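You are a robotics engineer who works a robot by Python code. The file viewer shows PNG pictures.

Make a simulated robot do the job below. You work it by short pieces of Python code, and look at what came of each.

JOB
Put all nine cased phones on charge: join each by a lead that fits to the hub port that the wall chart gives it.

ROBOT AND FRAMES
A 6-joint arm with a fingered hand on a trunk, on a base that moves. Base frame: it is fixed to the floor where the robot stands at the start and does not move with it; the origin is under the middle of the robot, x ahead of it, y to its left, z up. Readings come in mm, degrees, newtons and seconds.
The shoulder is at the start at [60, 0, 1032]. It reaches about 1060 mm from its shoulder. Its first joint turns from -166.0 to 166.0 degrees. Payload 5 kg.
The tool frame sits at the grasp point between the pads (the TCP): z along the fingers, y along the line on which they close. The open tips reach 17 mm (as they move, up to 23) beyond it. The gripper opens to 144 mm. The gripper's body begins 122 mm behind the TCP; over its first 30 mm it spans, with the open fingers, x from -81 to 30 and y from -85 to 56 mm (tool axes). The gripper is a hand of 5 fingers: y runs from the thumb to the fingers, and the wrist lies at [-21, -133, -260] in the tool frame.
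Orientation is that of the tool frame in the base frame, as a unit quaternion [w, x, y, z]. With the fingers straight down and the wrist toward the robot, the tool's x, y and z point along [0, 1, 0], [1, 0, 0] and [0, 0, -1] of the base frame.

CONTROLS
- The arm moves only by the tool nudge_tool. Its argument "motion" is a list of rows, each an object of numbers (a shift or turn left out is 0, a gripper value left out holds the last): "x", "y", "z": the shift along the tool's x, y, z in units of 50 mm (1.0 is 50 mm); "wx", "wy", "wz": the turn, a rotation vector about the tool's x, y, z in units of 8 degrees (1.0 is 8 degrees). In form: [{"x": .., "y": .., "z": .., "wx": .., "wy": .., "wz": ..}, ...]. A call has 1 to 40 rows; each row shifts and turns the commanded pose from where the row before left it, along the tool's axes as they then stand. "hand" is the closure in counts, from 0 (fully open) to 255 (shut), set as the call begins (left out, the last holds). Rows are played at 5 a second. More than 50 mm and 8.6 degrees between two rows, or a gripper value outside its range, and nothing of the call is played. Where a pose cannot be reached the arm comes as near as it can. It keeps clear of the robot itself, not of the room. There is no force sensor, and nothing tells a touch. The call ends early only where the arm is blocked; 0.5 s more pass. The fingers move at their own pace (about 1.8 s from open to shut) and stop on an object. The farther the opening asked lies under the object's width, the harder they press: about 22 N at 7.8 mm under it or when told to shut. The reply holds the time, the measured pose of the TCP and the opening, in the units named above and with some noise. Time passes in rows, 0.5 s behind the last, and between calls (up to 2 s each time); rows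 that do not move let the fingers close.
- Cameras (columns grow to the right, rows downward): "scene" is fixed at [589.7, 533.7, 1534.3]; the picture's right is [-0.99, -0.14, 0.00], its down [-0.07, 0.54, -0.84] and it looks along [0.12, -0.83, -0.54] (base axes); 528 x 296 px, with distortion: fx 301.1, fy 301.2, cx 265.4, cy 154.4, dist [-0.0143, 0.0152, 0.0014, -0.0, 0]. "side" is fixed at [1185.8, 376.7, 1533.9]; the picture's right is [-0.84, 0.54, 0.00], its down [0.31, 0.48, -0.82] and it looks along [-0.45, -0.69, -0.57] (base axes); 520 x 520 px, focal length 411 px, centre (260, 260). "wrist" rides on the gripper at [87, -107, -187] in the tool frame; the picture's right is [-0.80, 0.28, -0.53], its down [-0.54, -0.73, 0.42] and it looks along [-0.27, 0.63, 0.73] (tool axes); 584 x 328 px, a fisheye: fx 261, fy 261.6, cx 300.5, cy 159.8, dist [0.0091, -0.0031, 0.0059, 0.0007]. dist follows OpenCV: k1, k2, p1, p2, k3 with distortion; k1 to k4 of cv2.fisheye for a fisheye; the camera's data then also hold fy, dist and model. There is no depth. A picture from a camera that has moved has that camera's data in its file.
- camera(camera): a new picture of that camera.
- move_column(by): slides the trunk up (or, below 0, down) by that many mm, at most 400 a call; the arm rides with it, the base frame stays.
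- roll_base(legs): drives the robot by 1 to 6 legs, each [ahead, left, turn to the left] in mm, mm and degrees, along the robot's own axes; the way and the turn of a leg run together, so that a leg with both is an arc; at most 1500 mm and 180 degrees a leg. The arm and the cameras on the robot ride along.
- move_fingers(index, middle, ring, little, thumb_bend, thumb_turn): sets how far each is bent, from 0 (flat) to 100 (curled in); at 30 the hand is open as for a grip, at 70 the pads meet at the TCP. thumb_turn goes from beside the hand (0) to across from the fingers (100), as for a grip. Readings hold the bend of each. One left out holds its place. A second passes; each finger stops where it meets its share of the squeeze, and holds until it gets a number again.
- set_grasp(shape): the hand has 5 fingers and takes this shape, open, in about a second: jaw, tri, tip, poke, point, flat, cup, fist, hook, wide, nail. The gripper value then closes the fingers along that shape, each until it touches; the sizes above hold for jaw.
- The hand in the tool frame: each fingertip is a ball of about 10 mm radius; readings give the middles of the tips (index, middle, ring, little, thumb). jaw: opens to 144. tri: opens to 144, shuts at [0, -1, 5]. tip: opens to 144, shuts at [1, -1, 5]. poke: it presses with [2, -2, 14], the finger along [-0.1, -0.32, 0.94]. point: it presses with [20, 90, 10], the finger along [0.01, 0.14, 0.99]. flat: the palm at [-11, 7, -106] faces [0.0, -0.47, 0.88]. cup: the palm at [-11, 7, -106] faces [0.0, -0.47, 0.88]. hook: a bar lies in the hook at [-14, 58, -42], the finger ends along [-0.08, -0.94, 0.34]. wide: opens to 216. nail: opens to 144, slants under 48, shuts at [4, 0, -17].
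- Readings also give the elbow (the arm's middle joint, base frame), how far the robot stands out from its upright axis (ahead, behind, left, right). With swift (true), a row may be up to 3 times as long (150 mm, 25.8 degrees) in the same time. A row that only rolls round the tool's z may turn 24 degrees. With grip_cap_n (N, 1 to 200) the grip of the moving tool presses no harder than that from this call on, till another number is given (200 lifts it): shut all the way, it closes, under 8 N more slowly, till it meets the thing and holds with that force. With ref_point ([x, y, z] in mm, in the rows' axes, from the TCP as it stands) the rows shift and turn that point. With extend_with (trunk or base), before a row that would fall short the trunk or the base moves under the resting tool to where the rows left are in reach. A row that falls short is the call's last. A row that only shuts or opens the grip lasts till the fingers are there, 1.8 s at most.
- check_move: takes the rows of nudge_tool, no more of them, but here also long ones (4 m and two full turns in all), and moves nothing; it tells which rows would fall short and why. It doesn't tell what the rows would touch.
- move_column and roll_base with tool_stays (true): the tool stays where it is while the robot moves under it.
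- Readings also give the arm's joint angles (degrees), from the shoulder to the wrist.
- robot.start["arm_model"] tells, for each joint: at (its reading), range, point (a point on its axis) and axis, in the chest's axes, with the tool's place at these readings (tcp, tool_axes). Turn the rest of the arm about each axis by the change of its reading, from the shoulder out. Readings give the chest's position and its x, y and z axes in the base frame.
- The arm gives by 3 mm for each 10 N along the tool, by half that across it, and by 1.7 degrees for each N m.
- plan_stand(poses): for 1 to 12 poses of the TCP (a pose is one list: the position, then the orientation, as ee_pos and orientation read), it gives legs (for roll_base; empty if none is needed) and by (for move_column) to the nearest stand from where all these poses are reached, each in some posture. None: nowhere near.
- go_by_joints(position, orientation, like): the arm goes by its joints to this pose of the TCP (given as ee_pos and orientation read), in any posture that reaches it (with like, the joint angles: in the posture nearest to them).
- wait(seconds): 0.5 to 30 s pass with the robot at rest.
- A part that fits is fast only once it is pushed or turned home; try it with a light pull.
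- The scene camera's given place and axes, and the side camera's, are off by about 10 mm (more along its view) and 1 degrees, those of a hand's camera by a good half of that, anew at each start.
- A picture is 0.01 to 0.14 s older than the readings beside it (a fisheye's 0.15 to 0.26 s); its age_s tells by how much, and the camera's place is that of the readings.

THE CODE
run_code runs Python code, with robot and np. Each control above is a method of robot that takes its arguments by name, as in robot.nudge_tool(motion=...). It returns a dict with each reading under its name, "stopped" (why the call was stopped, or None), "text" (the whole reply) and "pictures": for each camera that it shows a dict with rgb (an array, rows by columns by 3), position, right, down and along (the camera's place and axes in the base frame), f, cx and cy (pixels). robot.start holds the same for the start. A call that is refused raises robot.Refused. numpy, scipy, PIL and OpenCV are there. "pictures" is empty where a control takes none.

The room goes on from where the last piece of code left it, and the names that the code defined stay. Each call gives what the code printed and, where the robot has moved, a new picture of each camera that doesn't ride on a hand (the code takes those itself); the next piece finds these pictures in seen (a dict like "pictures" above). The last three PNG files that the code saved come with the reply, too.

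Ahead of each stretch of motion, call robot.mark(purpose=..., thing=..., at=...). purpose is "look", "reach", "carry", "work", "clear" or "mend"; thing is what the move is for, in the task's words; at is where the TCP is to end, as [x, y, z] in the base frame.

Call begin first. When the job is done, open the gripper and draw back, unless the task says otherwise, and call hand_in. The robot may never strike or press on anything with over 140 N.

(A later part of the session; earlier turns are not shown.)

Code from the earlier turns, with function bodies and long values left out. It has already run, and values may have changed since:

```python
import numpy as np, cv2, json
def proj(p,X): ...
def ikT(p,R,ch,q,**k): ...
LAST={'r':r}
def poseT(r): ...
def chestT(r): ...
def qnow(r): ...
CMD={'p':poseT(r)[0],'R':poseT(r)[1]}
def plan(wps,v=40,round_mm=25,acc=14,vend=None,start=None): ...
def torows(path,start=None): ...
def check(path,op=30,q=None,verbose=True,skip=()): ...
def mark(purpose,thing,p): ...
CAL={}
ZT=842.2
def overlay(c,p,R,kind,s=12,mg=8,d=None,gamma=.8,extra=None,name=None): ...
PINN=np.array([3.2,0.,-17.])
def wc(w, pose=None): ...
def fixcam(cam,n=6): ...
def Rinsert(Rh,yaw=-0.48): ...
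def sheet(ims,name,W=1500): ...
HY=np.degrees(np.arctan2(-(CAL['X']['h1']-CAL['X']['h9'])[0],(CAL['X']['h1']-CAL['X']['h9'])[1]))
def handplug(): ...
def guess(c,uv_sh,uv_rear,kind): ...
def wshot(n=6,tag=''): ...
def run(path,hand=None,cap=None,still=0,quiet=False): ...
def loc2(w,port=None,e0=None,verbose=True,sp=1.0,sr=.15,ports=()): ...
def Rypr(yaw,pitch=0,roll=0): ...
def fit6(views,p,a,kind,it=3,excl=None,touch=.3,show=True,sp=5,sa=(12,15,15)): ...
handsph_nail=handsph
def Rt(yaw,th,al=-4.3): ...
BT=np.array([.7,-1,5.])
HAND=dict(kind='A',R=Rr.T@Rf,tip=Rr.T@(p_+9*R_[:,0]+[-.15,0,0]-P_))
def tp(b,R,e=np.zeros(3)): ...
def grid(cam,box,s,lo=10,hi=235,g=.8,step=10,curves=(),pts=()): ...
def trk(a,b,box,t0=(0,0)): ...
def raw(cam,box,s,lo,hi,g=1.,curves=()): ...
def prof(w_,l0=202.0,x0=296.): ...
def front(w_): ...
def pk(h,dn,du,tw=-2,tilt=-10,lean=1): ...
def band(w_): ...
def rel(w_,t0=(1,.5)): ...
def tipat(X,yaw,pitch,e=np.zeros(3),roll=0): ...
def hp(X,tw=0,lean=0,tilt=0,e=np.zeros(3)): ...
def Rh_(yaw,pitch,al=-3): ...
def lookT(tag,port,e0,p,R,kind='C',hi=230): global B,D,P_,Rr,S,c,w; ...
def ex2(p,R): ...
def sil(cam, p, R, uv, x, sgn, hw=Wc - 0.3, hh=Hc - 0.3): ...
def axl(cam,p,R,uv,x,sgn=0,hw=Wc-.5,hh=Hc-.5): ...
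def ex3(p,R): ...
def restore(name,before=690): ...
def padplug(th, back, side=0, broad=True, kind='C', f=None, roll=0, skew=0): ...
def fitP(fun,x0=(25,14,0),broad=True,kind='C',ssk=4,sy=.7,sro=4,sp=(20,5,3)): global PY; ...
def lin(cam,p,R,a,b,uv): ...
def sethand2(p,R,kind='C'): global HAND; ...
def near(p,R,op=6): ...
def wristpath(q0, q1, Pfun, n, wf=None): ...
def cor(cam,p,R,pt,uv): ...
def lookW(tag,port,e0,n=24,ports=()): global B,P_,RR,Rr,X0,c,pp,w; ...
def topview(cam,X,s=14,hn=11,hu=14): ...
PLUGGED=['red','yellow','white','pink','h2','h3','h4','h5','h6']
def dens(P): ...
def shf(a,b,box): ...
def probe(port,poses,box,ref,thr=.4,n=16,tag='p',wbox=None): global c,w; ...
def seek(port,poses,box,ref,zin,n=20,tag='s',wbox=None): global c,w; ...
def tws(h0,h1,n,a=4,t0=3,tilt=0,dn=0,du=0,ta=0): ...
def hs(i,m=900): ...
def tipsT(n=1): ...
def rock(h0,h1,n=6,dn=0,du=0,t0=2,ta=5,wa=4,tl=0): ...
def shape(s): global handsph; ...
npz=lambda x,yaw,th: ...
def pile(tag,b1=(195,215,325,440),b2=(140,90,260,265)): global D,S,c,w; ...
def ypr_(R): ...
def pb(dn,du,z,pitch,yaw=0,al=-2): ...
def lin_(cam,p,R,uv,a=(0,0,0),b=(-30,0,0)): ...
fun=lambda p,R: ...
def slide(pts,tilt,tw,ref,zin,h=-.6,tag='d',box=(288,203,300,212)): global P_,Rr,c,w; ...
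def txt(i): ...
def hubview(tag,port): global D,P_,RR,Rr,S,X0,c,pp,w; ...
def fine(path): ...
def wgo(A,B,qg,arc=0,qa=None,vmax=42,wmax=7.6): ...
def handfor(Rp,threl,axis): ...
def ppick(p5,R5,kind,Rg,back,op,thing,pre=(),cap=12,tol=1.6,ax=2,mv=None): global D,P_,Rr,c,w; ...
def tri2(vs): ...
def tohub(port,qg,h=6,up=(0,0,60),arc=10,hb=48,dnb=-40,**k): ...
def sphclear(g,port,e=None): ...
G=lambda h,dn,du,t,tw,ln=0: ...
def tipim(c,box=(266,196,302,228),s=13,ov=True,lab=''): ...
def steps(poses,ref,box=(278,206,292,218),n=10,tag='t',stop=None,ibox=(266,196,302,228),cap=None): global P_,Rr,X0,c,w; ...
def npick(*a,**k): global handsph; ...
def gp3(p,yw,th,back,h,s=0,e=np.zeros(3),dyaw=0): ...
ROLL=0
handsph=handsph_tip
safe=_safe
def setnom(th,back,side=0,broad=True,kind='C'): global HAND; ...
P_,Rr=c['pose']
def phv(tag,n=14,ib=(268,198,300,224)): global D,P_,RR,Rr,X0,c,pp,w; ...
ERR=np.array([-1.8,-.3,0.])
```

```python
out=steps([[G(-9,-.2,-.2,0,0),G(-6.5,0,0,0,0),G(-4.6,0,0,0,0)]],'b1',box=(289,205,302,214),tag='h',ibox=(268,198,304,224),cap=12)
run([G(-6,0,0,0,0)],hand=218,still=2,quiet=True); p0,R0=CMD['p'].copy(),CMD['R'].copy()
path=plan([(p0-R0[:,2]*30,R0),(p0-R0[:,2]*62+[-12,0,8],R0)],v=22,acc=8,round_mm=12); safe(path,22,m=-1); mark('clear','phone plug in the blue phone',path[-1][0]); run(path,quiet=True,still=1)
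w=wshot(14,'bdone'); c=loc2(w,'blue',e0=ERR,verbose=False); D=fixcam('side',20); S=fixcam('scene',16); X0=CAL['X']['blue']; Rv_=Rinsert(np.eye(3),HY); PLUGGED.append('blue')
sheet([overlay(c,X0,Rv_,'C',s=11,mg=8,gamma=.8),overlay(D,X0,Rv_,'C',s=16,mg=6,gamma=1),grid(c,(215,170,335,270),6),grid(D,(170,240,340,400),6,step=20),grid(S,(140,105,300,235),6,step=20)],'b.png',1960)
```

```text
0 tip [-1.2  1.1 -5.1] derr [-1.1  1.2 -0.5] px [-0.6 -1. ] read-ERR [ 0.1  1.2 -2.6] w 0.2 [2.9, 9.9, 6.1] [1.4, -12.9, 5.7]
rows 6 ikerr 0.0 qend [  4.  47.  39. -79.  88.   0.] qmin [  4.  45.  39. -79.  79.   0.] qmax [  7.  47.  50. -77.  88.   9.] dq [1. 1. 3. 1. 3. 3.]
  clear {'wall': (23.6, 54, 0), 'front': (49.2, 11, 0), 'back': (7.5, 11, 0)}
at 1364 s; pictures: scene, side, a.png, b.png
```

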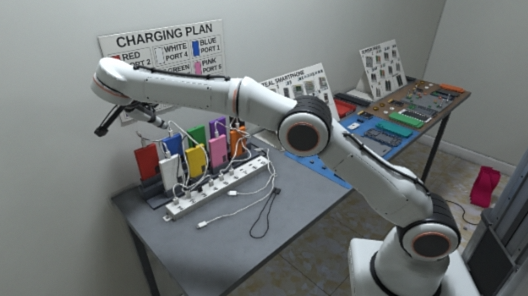

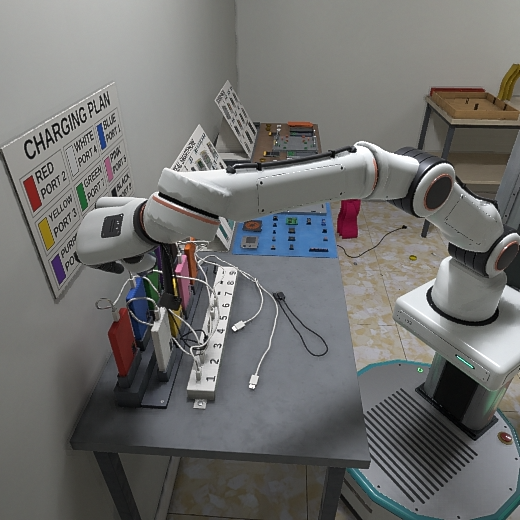

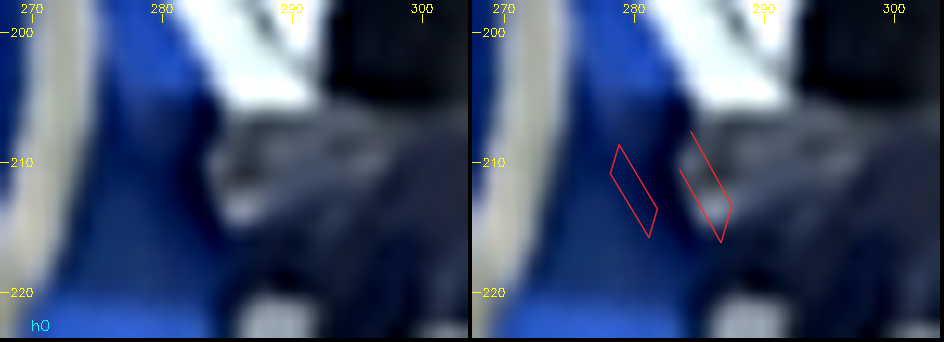

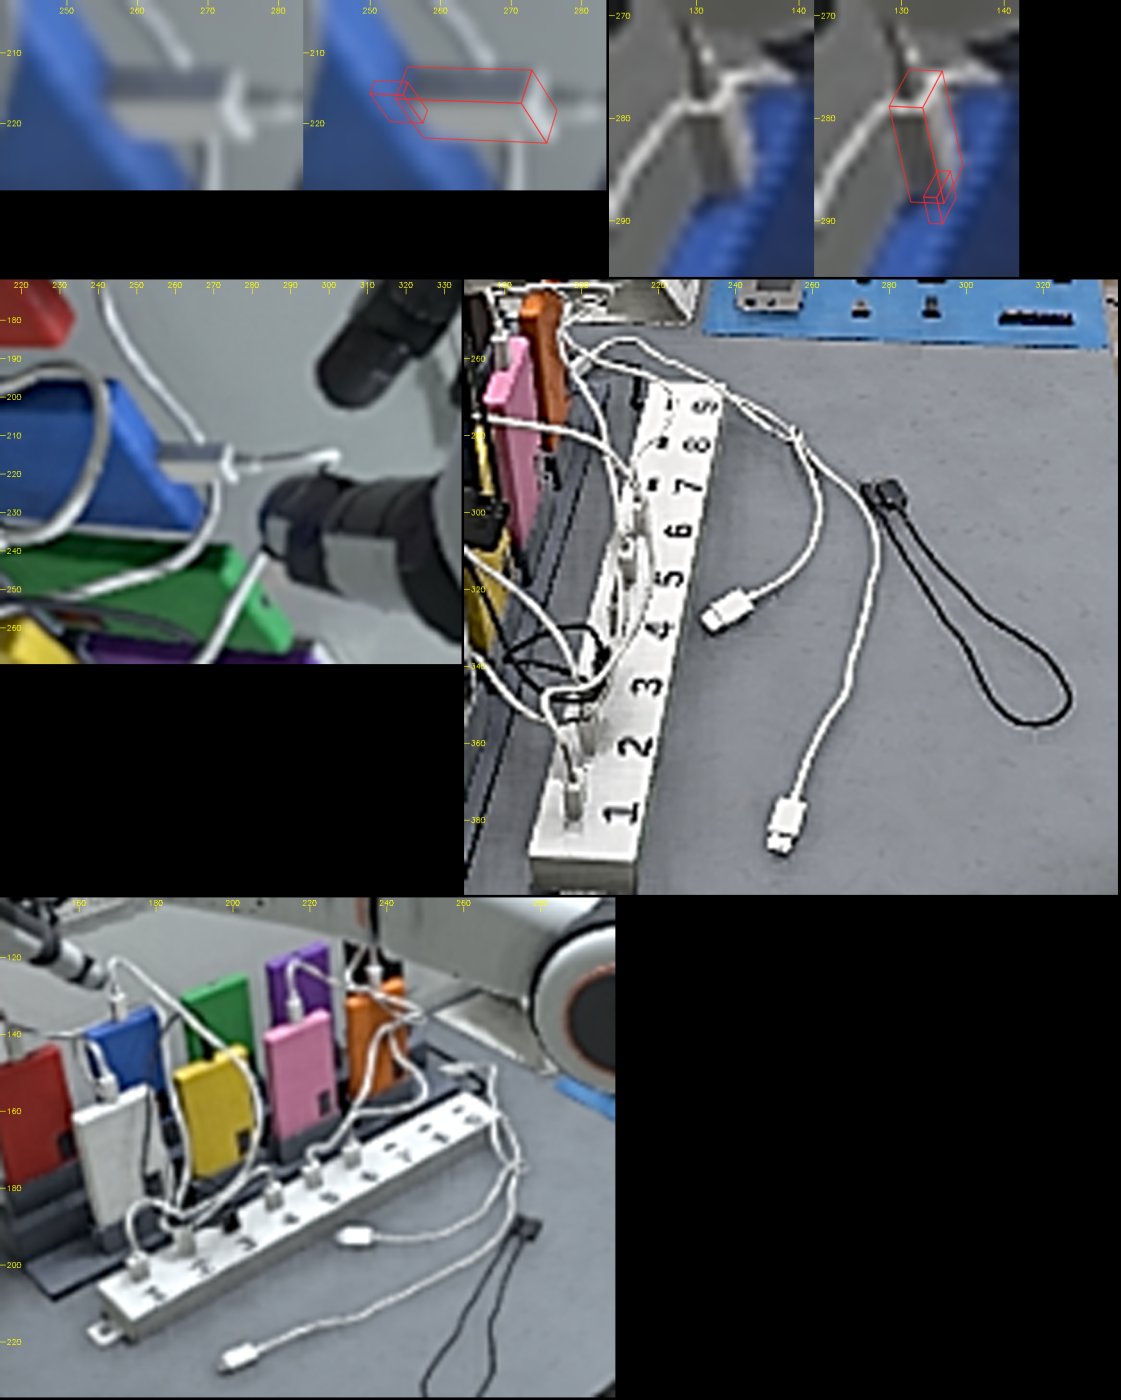

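```python
def autopick(p,a,kind,th,pre,thing,qg,flip=0,**k):
    global ROLL,handsph
    handsph=handsph_nail
    for dy,ROLL in ((0,0),(0,-3),(-10,-3),(10,-3),(-16,-5),(16,-5),(-24,-6.5),(24,-6.5)):
        cl=check([gp3(p,a[0],th,k.get('back',13),7.6,dyaw=flip+dy)],26 if kind=='A' else 21,q=np.array(qg,float),verbose=False)[1]['hub'][0]
        if cl>1.5: break
    print('dyaw',dy,'roll',ROLL,cl)
    try: return npick(p,a,kind,th,pre,thing,qg=qg,dyaw=flip+dy,**k)
    finally: ROLL=0
def held():
    f=LAST['r']['fingertips']; return f[0][1]-f[4][1]
def toleft(n,wps,thing,th=-15):
    n0=CMD['p']+CMD['R']@PINN
    path=fine(plan([(CMD['p']+[0,0,16],CMD['R'])]+wps+[npz([n,600,ZT+26],100,-5),npz([n,648,ZT+2],97,th)],v=22,acc=8,vend=4,round_mm=12)); safe(path,12,m=-3); mark('carry',thing,path[-1][0]); run(path,cap=7,still=1,quiet=True); print('sep',held())
def letgo():
    global w,c,D,S
    n0=CMD['p']+CMD['R']@PINN; run([],hand=200,still=1,quiet=True)
    path=plan([(CMD['p']+[0,-6,45],Rt(98,10,2.5))],v=20,acc=10); mark('clear','plug at the table edge',path[-1][0]); run(path,quiet=True); shape('tip'); run([],hand=205,quiet=True,still=1)
    w=wshot(12,'E0'); c=wc(w); D=fixcam('side',14); S=fixcam('scene',10); X=np.array([[n0[0],650,ZT-15]]); x,y=proj(D,X)[0].astype(int); x2,y2=proj(S,X)[0].astype(int)
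    sheet([grid(c,(240,180,320,250),9,g=.7),grid(D,(x-25,y-35,x+25,min(520,y+25)),10),grid(S,(x2-25,y2-30,x2+25,min(296,y2+25)),10),grid(D,(180,240,340,420),4,step=20)],'a.png',1960)
p,yw=guess(D,(252.3,384.5),(254.5,374.5),'A'); p,a=fit6([D,S],p,[yw,0,0],'A',touch=.1,show=False,sa=(12,3,3))
p,a=autopick(p,a,'A',0,[(CMD['p']+[-70,0,10],CMD['R'])],'hub plug of the white lead for the green phone',(3,12,118,-56,29,65),sh=True,arc=10)
if held()>26:
    toleft(690,[npz([735,520,ZT+40],95,0)],'hub plug for the green phone over the table edge')
    if held()>26: letgo()
    else: pile('q',b1=(180,240,340,480),b2=(140,130,310,280))
```

```text
fit6 [758.4 465.7 845.7] h 3.5 ypr [79.2  0.3 -1.1] rms 10.3 low -0.5
dyaw 0 roll 0 4.8
rows 17 ikerr 0.0 qend [  2.  17. 118. -68.  35.  85.] qmin [ -0.  12.  43. -80.  35.   2.] qmax [  4.  45. 119. -63.  88.  85.] dq [1. 5. 8. 5. 7. 9.]
  clear {'table': (-4.9, 0, 16), 'wall': (38.6, 6, 0), 'hub': (4.8, 6, 16), 'front': (58.5, 6, 10)}
[-1.3 -1.2 -1.8] 27.5
fit6 [758.7 467.7 846.7] h 4.5 ypr [78.3  2.7 -2.8] rms 5.0 low 0.3
12.7 [3.6, 14.9, -17.2] [2.7, -17.1, -17.8]
rows 14 ikerr 0.0 qend [-20.  33.  96. -67.  58.  64.] qmin [-20.  15.  96. -67.  31.  64.] qmax [  1.  33. 117. -59.  58.  84.] dq [3. 4. 5. 2. 6. 3.]
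  clear {'table': (3.0, 0, 0), 'hub': (9.1, 6, 0)}
sep 32.1
at 1384 s; pictures: scene, side, p.png, a.png
```

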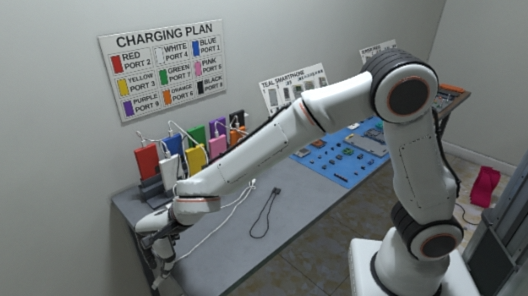

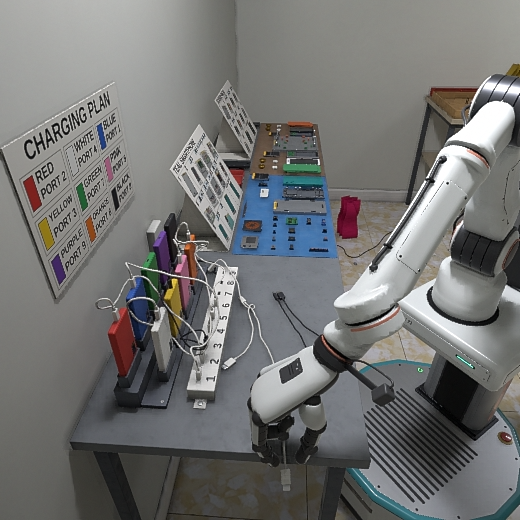

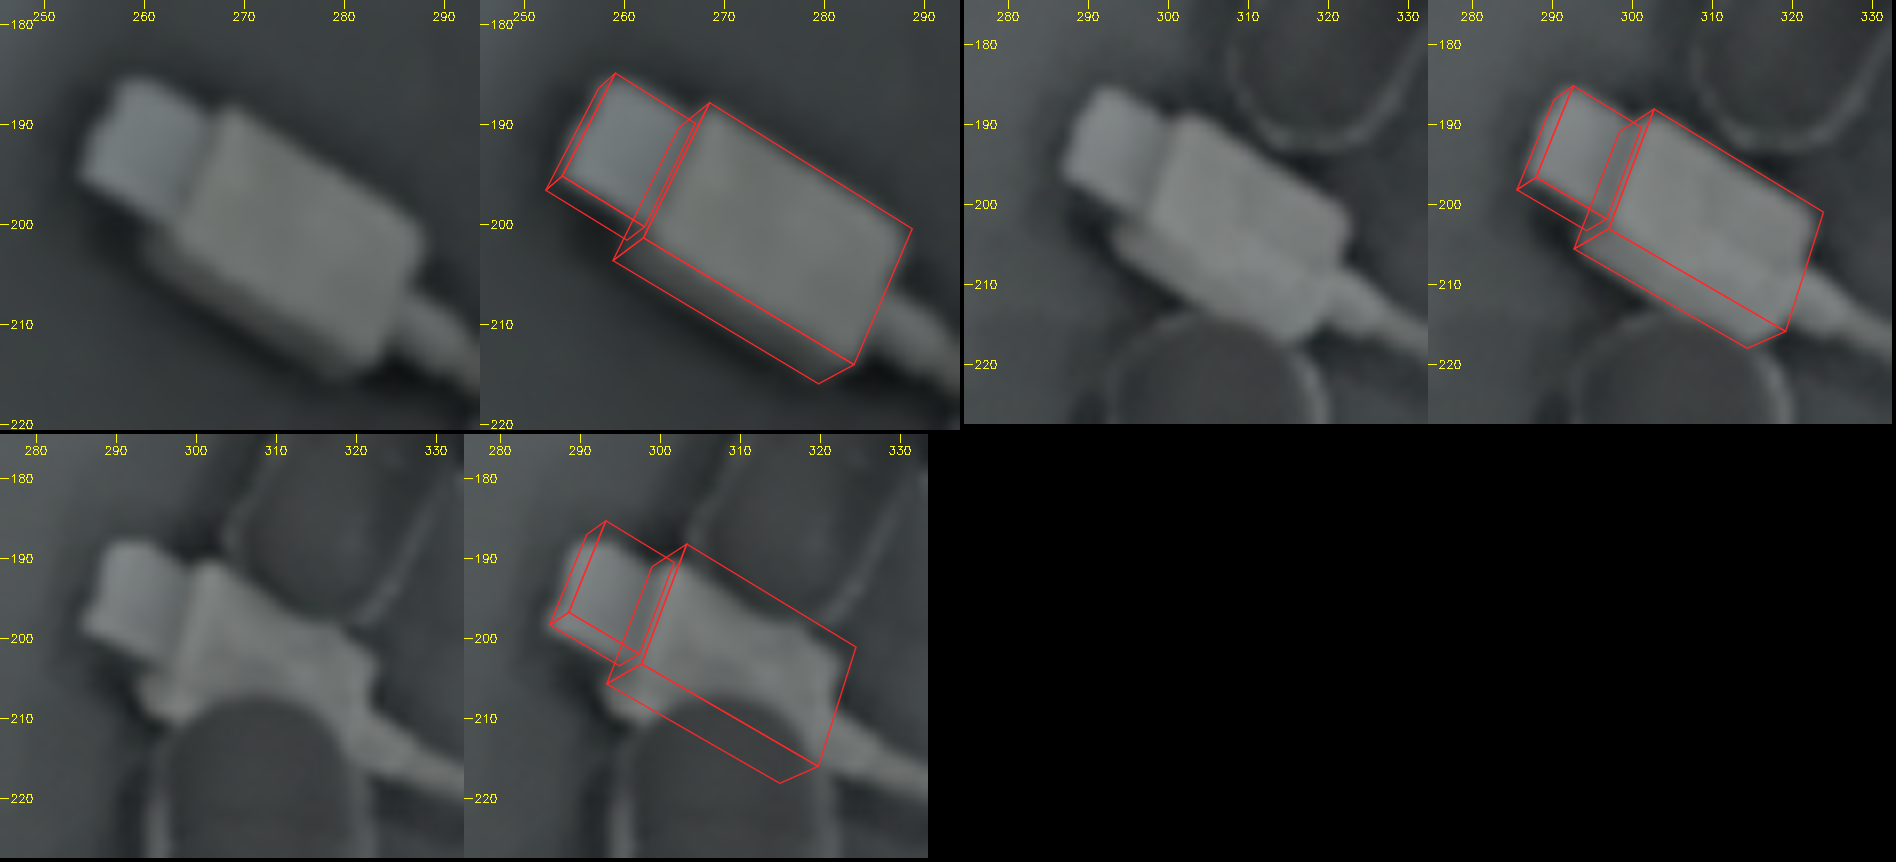

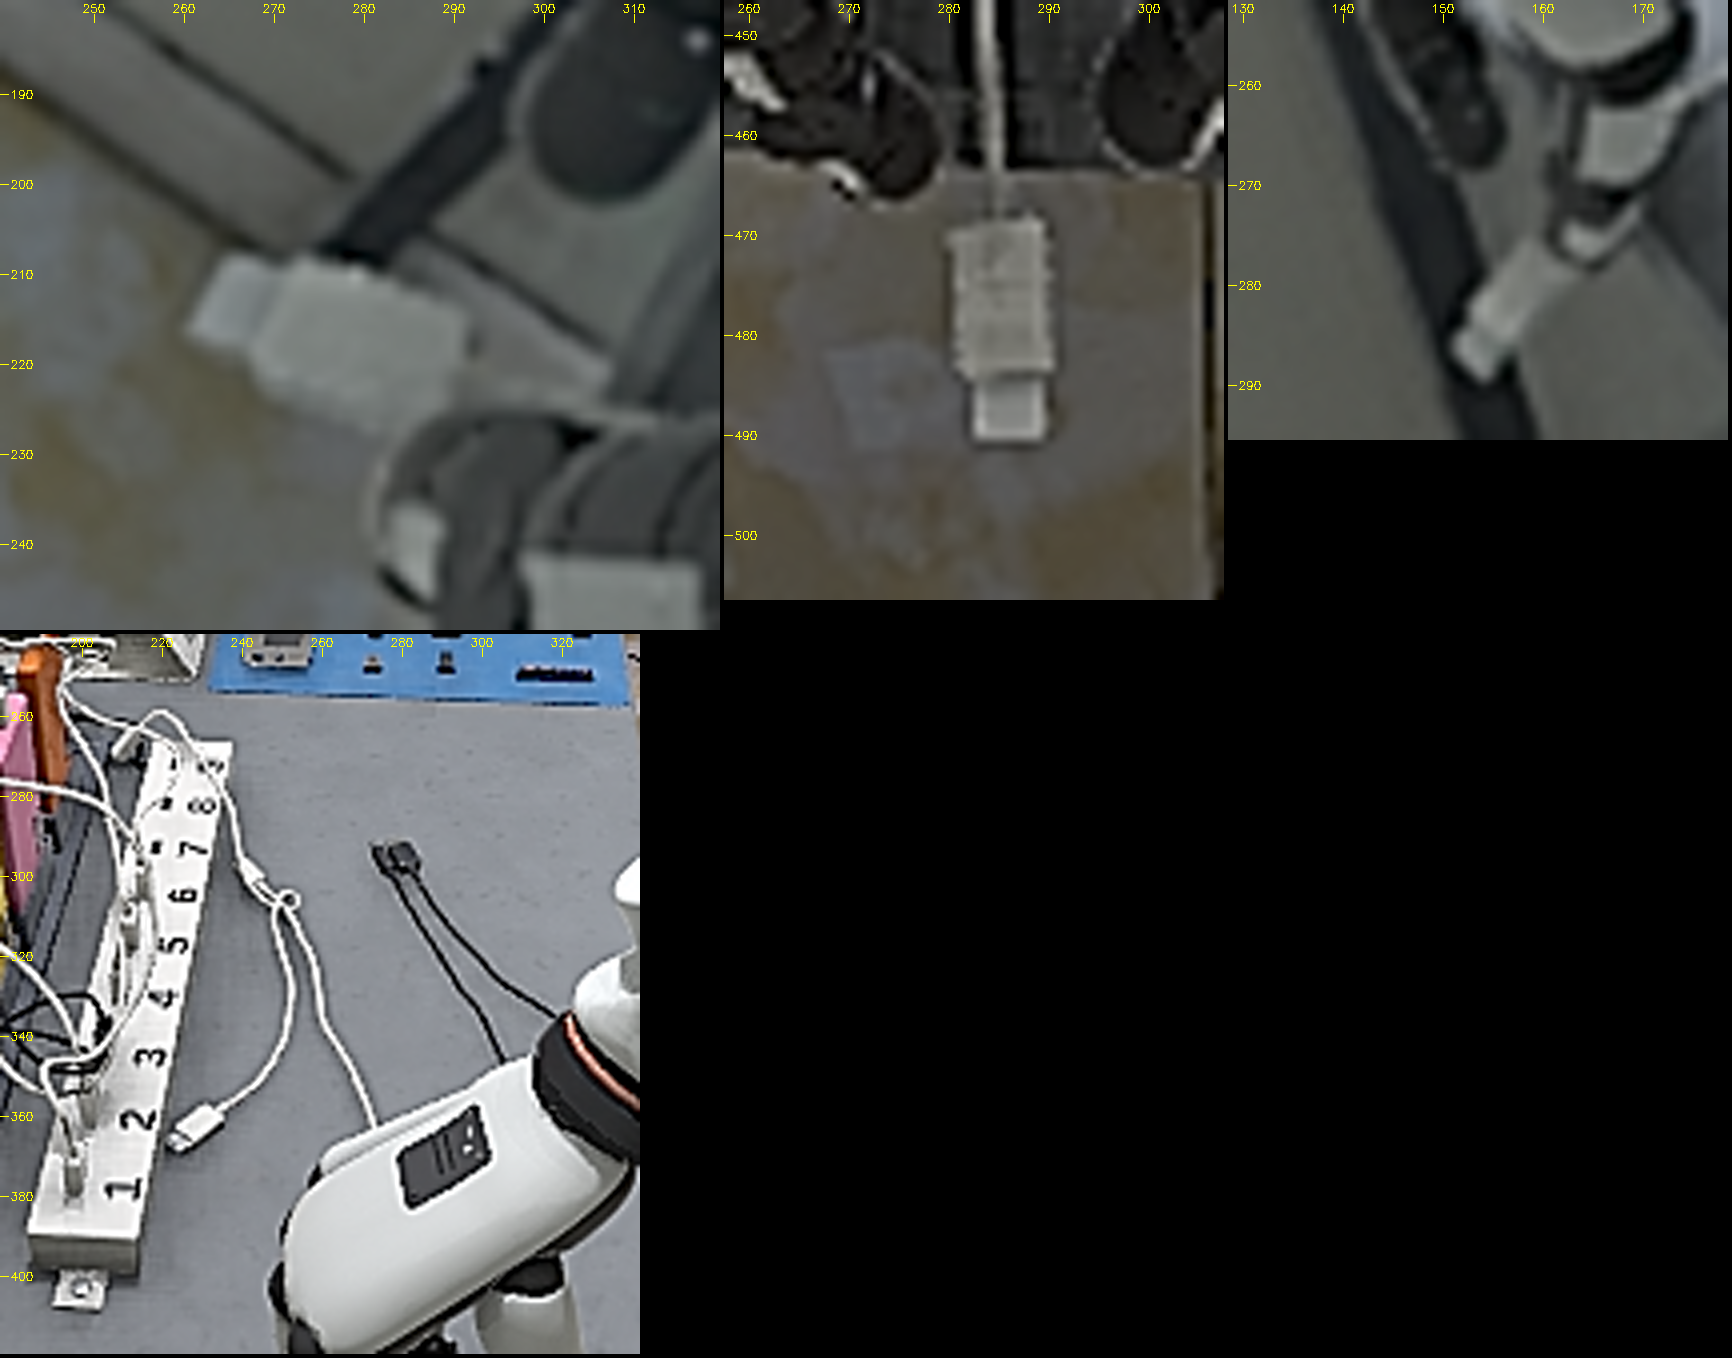

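```python
def edgefit(shs,res,kind,roll=0,excl=None,sa=(5,6,8)):
    sh_=tri2(shs); re_=tri2(res); d=sh_-re_; a0=[np.degrees(np.arctan2(d[1],d[0])),np.degrees(np.arctan2(-d[2],np.hypot(*d[:2]))),roll]
    p5,a5=fit6([x for x,_ in shs[:2]],sh_,a0,kind,touch=1e3,show=False,sp=2.5,sa=sa,excl=excl); R5=Rypr(*a5); sheet([overlay(x,p5,R5,kind,s=10,mg=5) for x,_ in shs],'b.png',1960); return p5,a5,R5
p5,a5,R5=edgefit([(c,(269,216)),(D,(285.7,484)),(S,(155,284.5))],[(c,(288.5,220.5)),(D,(284.7,469)),(S,(160.5,276))],'A')
Rg=handfor(R5,55,-R5[:,1]); ppick(p5,R5,'A',Rg,15,208,'hub plug of the white lead for the green phone')
f=np.array(LAST['r']['fingertips']); B=f[[0,4]]@Rr.T+P_; bk=-((B-p5)@R5)[:,0].mean(); setnom(55,bk,0,broad=False,kind='A'); print(bk,HAND['tip'].round(1))
if 30<held()<34:
    path=fine(plan([(CMD['p']+[-10,25,25],CMD['R']),(CMD['p']+[-75,140,45],CMD['R'])],v=26,acc=9,round_mm=20)); safe(path,12); mark('carry','the white leads, off the hub\'s free ports',path[-1][0]); run(path,quiet=True)
    D=fixcam('side',12); S=fixcam('scene',10); w=wshot(8,'X5'); c=wc(w); P_,Rr=c['pose']; ph,Rh=handplug()
    sheet([grid(D,(180,250,340,470),5,step=20),grid(S,(150,140,310,280),5,step=20),overlay(c,P_+Rr@ph,Rr@Rh,'A',s=10,mg=6)],'a.png',1960)
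```

```text
tri [685.7 652.2 823.4] [ 0.9 -0.   0.6  0.7 -0.5  0.3]
tri [688.2 633.5 836.4] [ 1.1  0.1  0.6  0.8 -0.7  0.7]
fit6 [686.6 651.9 823. ] h -19.2 ypr [93.9 29.7 -0.5] rms 6.7 low -25.7
rows 9 ikerr 0.0 qend [ -10.   19.  123. -119.   18.  161.] qmin [ -10.   15.  111. -119.   16.   71.] qmax [ -9.  19. 124. -47.  26. 161.] dq [ 0.  2.  3. 18.  3. 20.]
  clear {'table': (7.0, 32, 8)}
err [-2.1 -2.6 -3.7] balls [[-16.7, -24.2, -2.9], [-13.7, 22.4, -1.5]]
8.9 [ 0.6 14.2  6.3] [  0.4 -17.9   4.7] [[-16.6, -16.0, 0.1], [-15.2, 16.1, 0.6]]
15.92346184138885 [14.8 -3.  25.9]
rows 9 ikerr 0.0 qend [-27.  23. 108. -80.  32. 126.] qmin [ -27.   18.  108. -114.   18.  126.] qmax [-11.  23. 122. -80.  32. 156.] dq [3. 1. 2. 8. 2. 8.]
  clear {'table': (14.6, 32, 0)}
at 1393 s; pictures: scene, side, b.png, p.png, a.png
```

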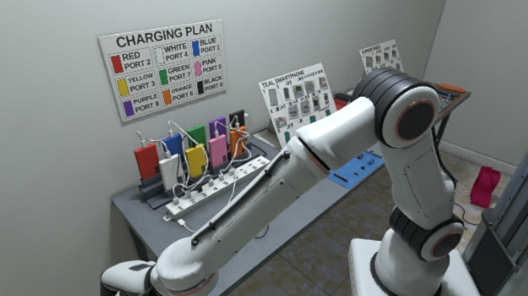

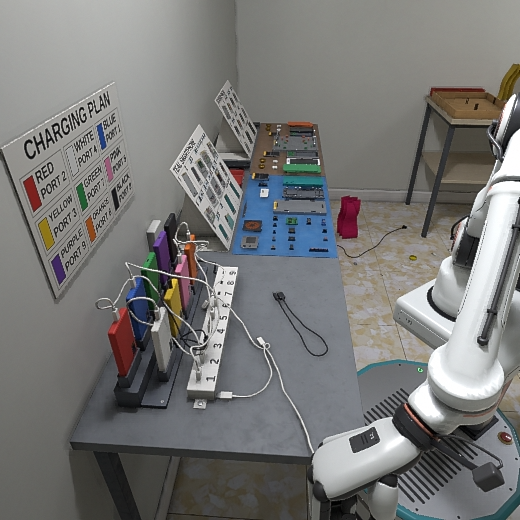

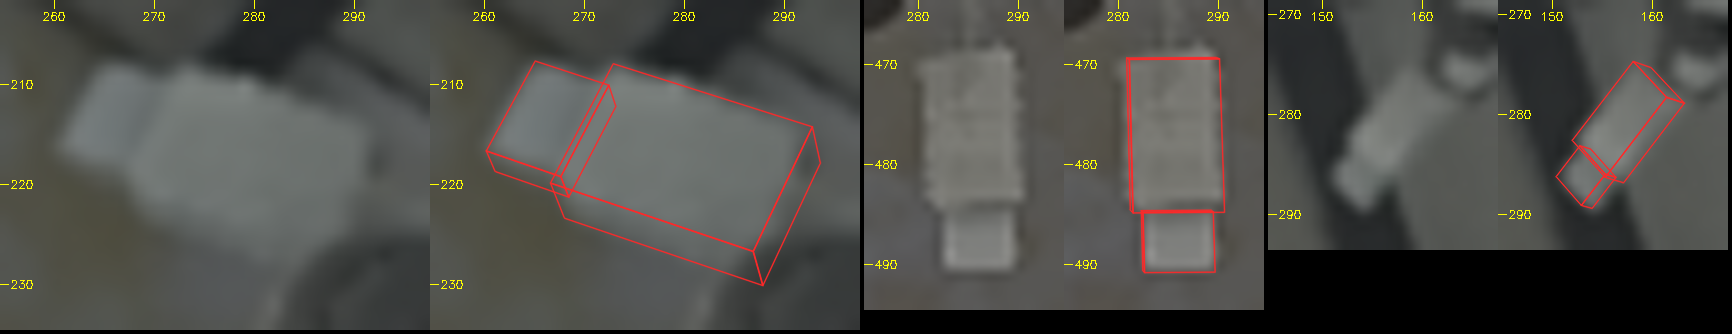

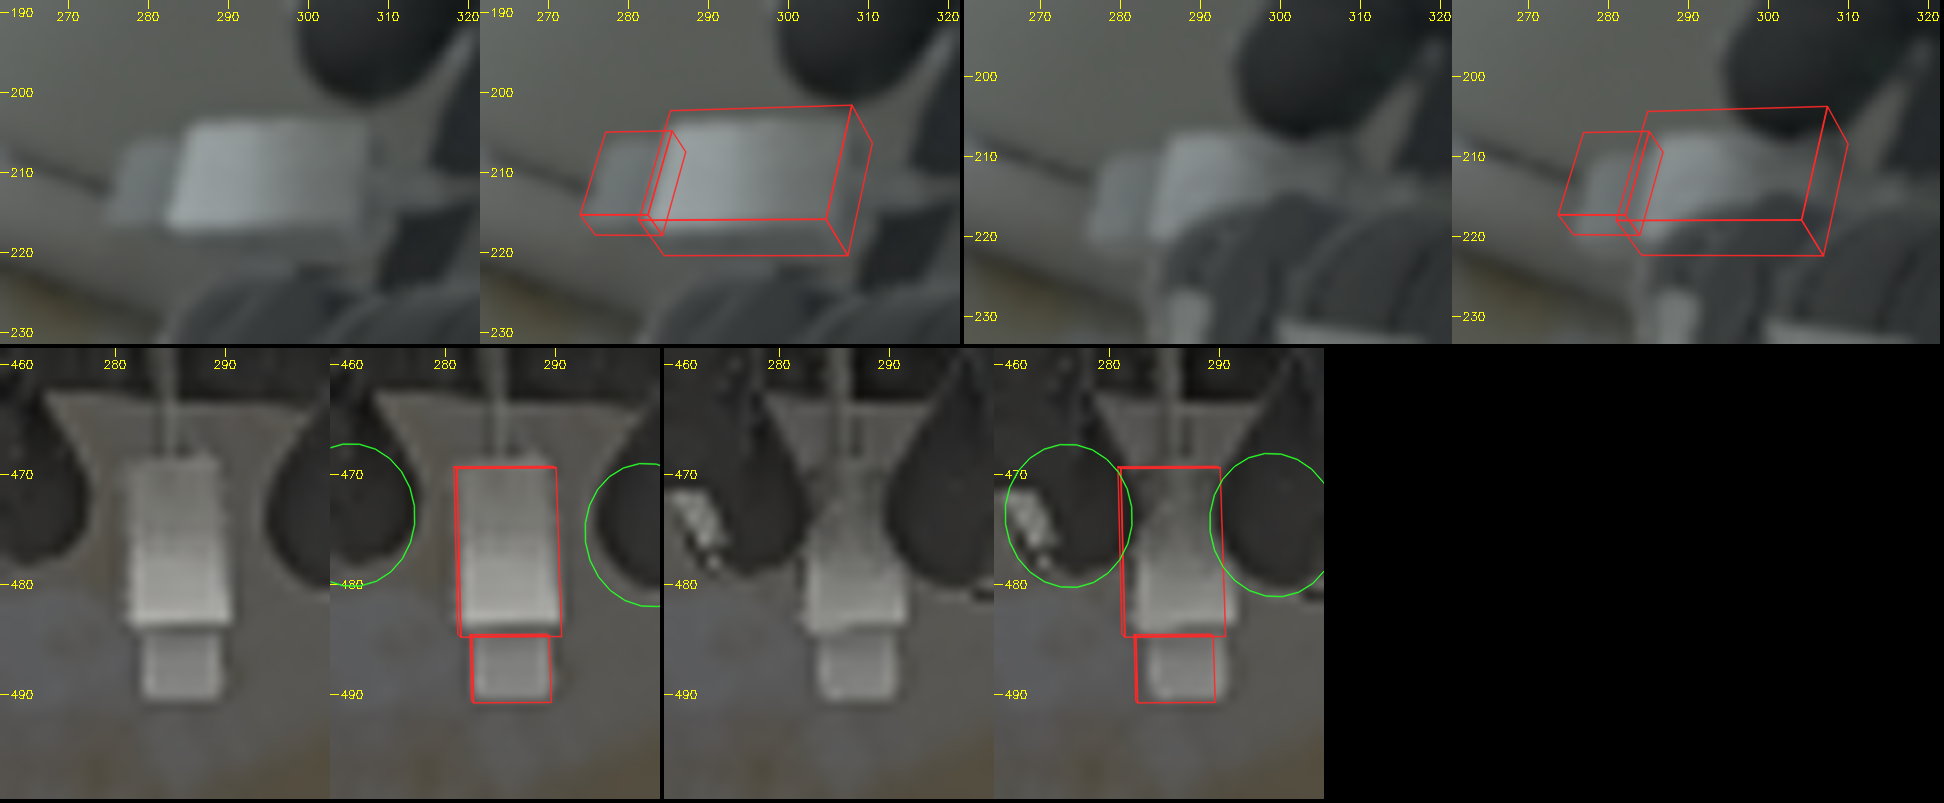

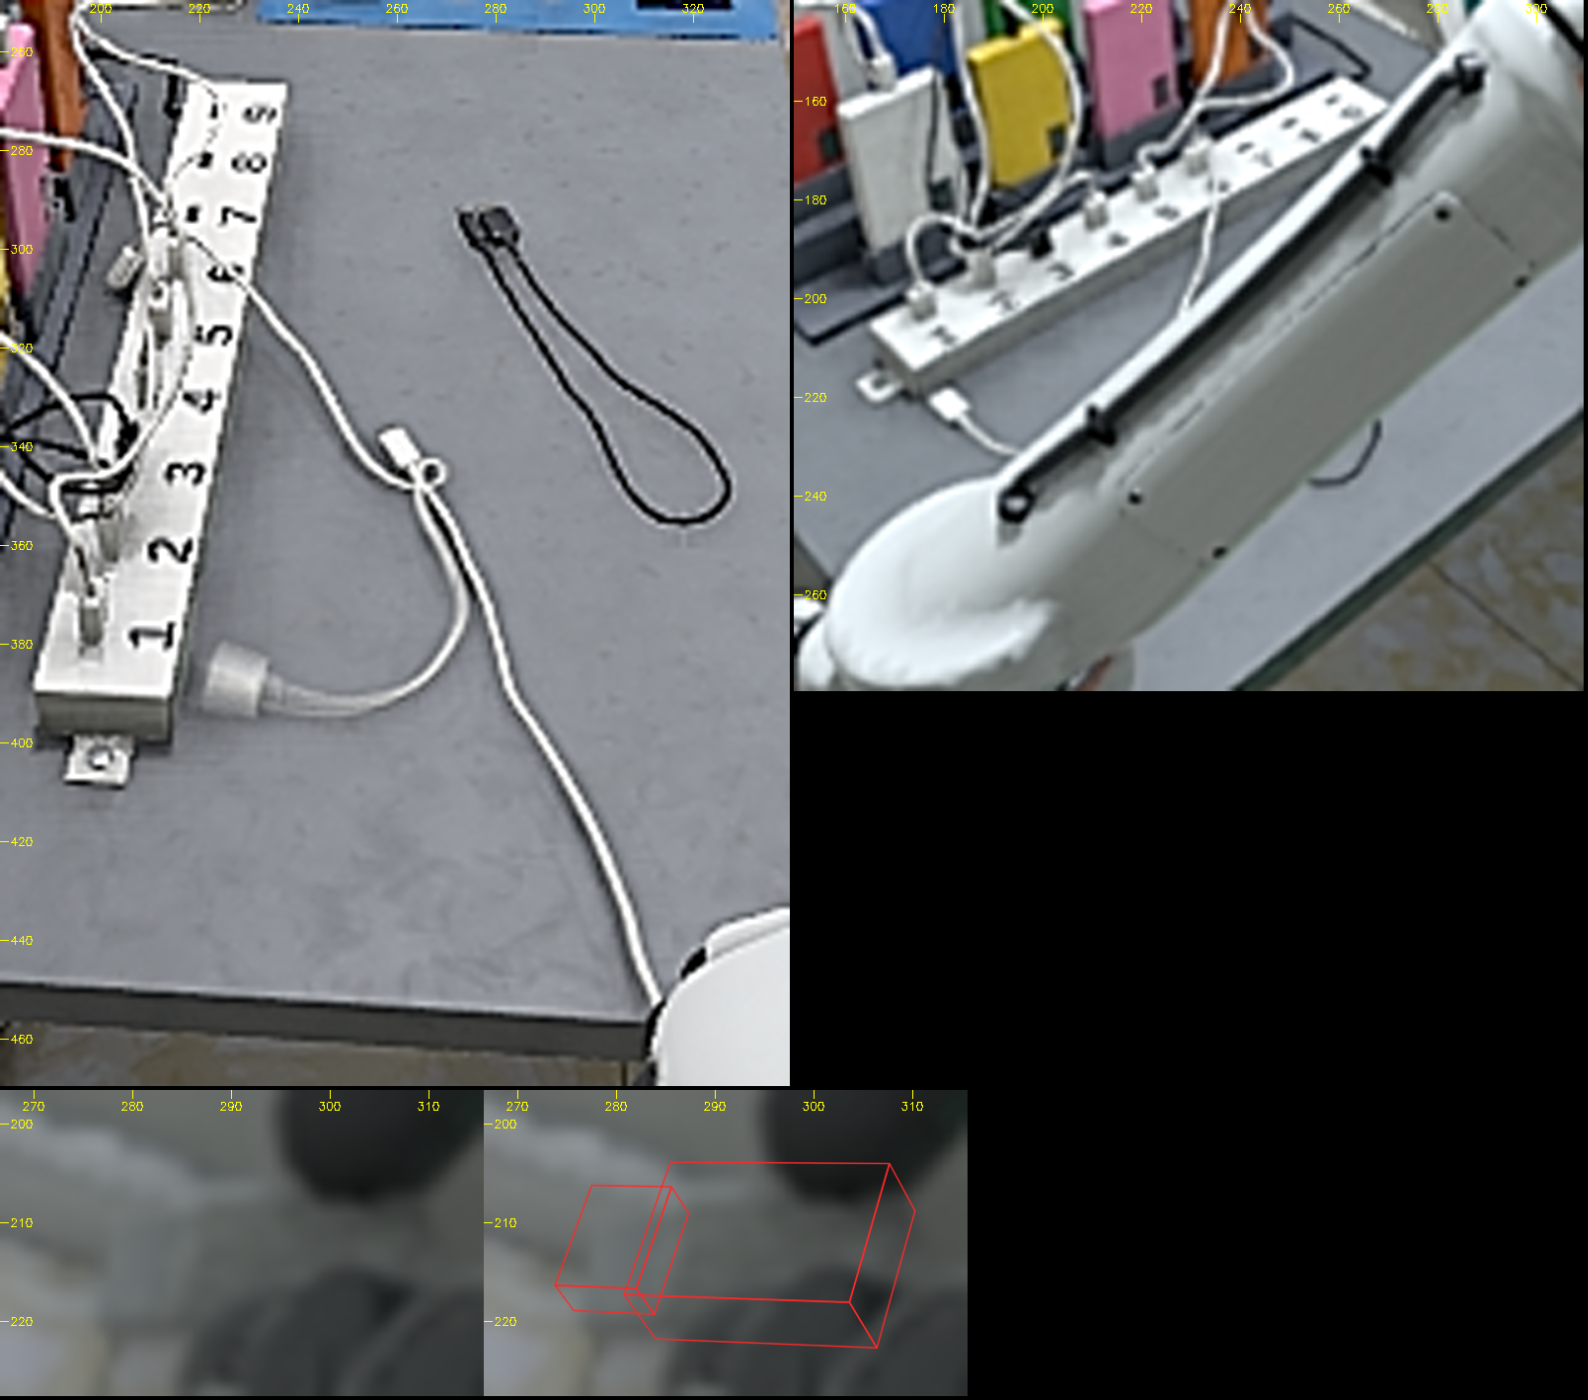

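```python
ims=[]
for d in ([-55,20,25],[-45,25,0]):
    path=fine(plan([(CMD['p']+d,CMD['R'])],v=16,acc=8)); safe(path,12); run(path,quiet=True); D=fixcam('side',8); ims.append(grid(D,(185,270,325,440),6,step=20)); print(held(),(poseT(LAST['r'])[0]-CMD['p']).round(1))
    if held()<30: break
w=wshot(8,'X5'); c=wc(w); ims.append(grid(c,(265,195,320,230),7)); sheet(ims,'a.png',1960)
```

```text
rows 5 ikerr 0.0 qend [-34.  21. 107. -76.  38. 122.] qmin [-34.  21. 107. -80.  32. 122.] qmax [-28.  23. 108. -76.  38. 125.] dq [2. 1. 0. 1. 2. 1.]
  clear {}
31.599999999999998 [-2.5 -3.1 -2.6]
rows 5 ikerr 0.0 qend [-39.  22. 105. -76.  43. 123.] qmin [-39.  21. 105. -76.  39. 122.] qmax [-34.  22. 107. -76.  43. 123.] dq [1. 0. 1. 0. 1. 0.]
  clear {}
23.4 [-3.6 -3.5 -3.2]
at 1400 s; pictures: scene, side, a.png
```

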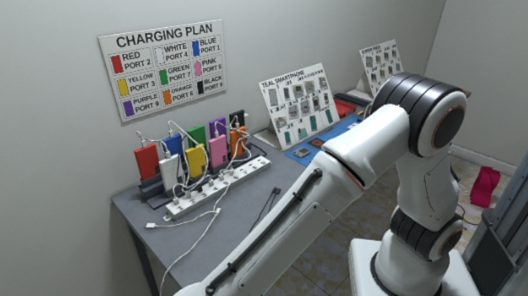

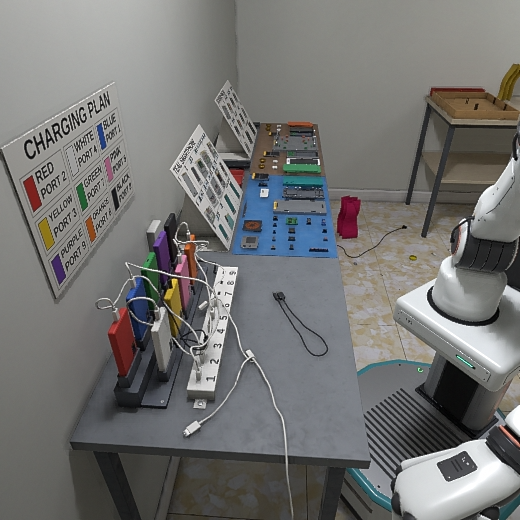

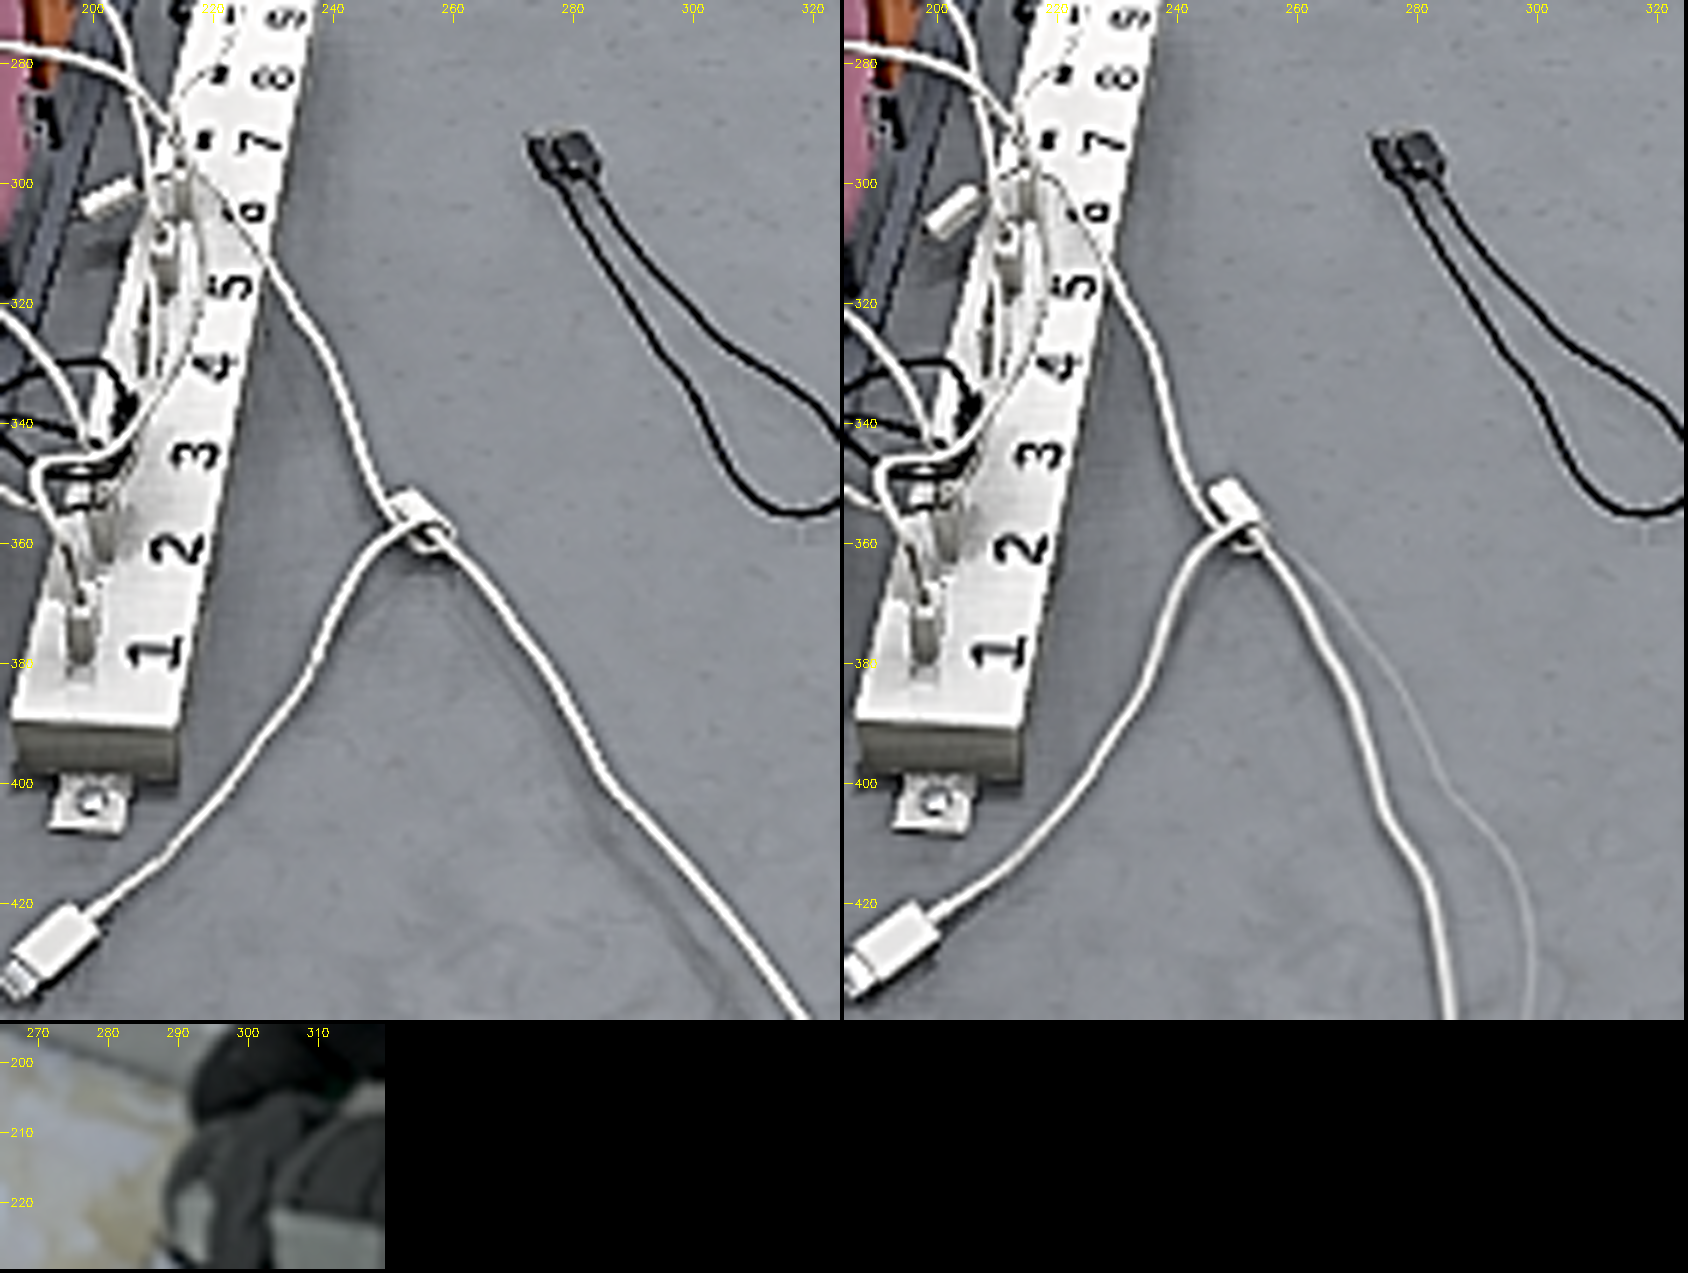

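```python
setnom(55,15,0,broad=False,kind='A'); Rh=HAND['R']; Rg=Rinsert(Rh,-90); print(Rg.round(2))
X=np.array([686,640,660.]); hv=tp(X-Rg[:,2]*85,Rg); ch=chestT(LAST['r']); print(qnow(LAST['r']))
for qg in ([-25,45,90,-76,60,60],[-25,45,90,-40,60,0]):
    q,e_,_=ikT(*hv,ch,np.array(qg,float)); print(q.round(0),round(e_,1))
path=fine(wgo((CMD['p'],CMD['R']),hv,q)); safe(path,30,m=10,skip=()); print([(p_+R_@BT).round(0).tolist() for p_,R_ in path[::3]]); print(robot.check_move(motion=torows(path))['text'][:200])
mark('mend','dangling hub plug of the green phone\'s lead',tp(X,Rg)[0]); run(path,hand=190,quiet=True,still=2)
w=wshot(10,'H0'); c=wc(w); D=fixcam('side',8); S=fixcam('scene',8)
sheet([grid(c,(180,130,380,300),6,g=.7,step=20,pts=[[X]]),grid(D,(170,280,340,520),4,step=20)],'a.png',1960)
```

```text
[[ 0.07  1.    0.07]
 [ 0.82 -0.01 -0.57]
 [-0.57  0.1  -0.82]]
[-39.5  22.  105.6 -76.   43.3 122.6]
[-29.  65.  60. -82.  93.  52.] 0.0
[-29.  65.  60. -82.  93.  52.] 0.0
rows 13 ikerr 0.0 qend [-29.  65.  60. -82.  93.  52.] qmin [-39.  23.  60. -82.  44.  52.] qmax [-29.  65. 105. -76.  93. 121.] dq [1. 5. 6. 1. 6. 8.]
  clear {'table': (47.0, 43, 12)}
[[517.0, 825.0, 902.0], [552.0, 796.0, 865.0], [607.0, 750.0, 807.0], [658.0, 707.0, 753.0], [680.0, 689.0, 729.0]]
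every row is in reach
fingertips at the last pose, as now bent (base frame): [[961.0, 130.0, 726.0], [971.0, 172.0, 805.0], [959.0, 164.0, 827.0], [951.0, 158.0, 842.0], [948.0, 139.0, 727.0]]
at 1407 s; pictures: scene, side, a.png
```

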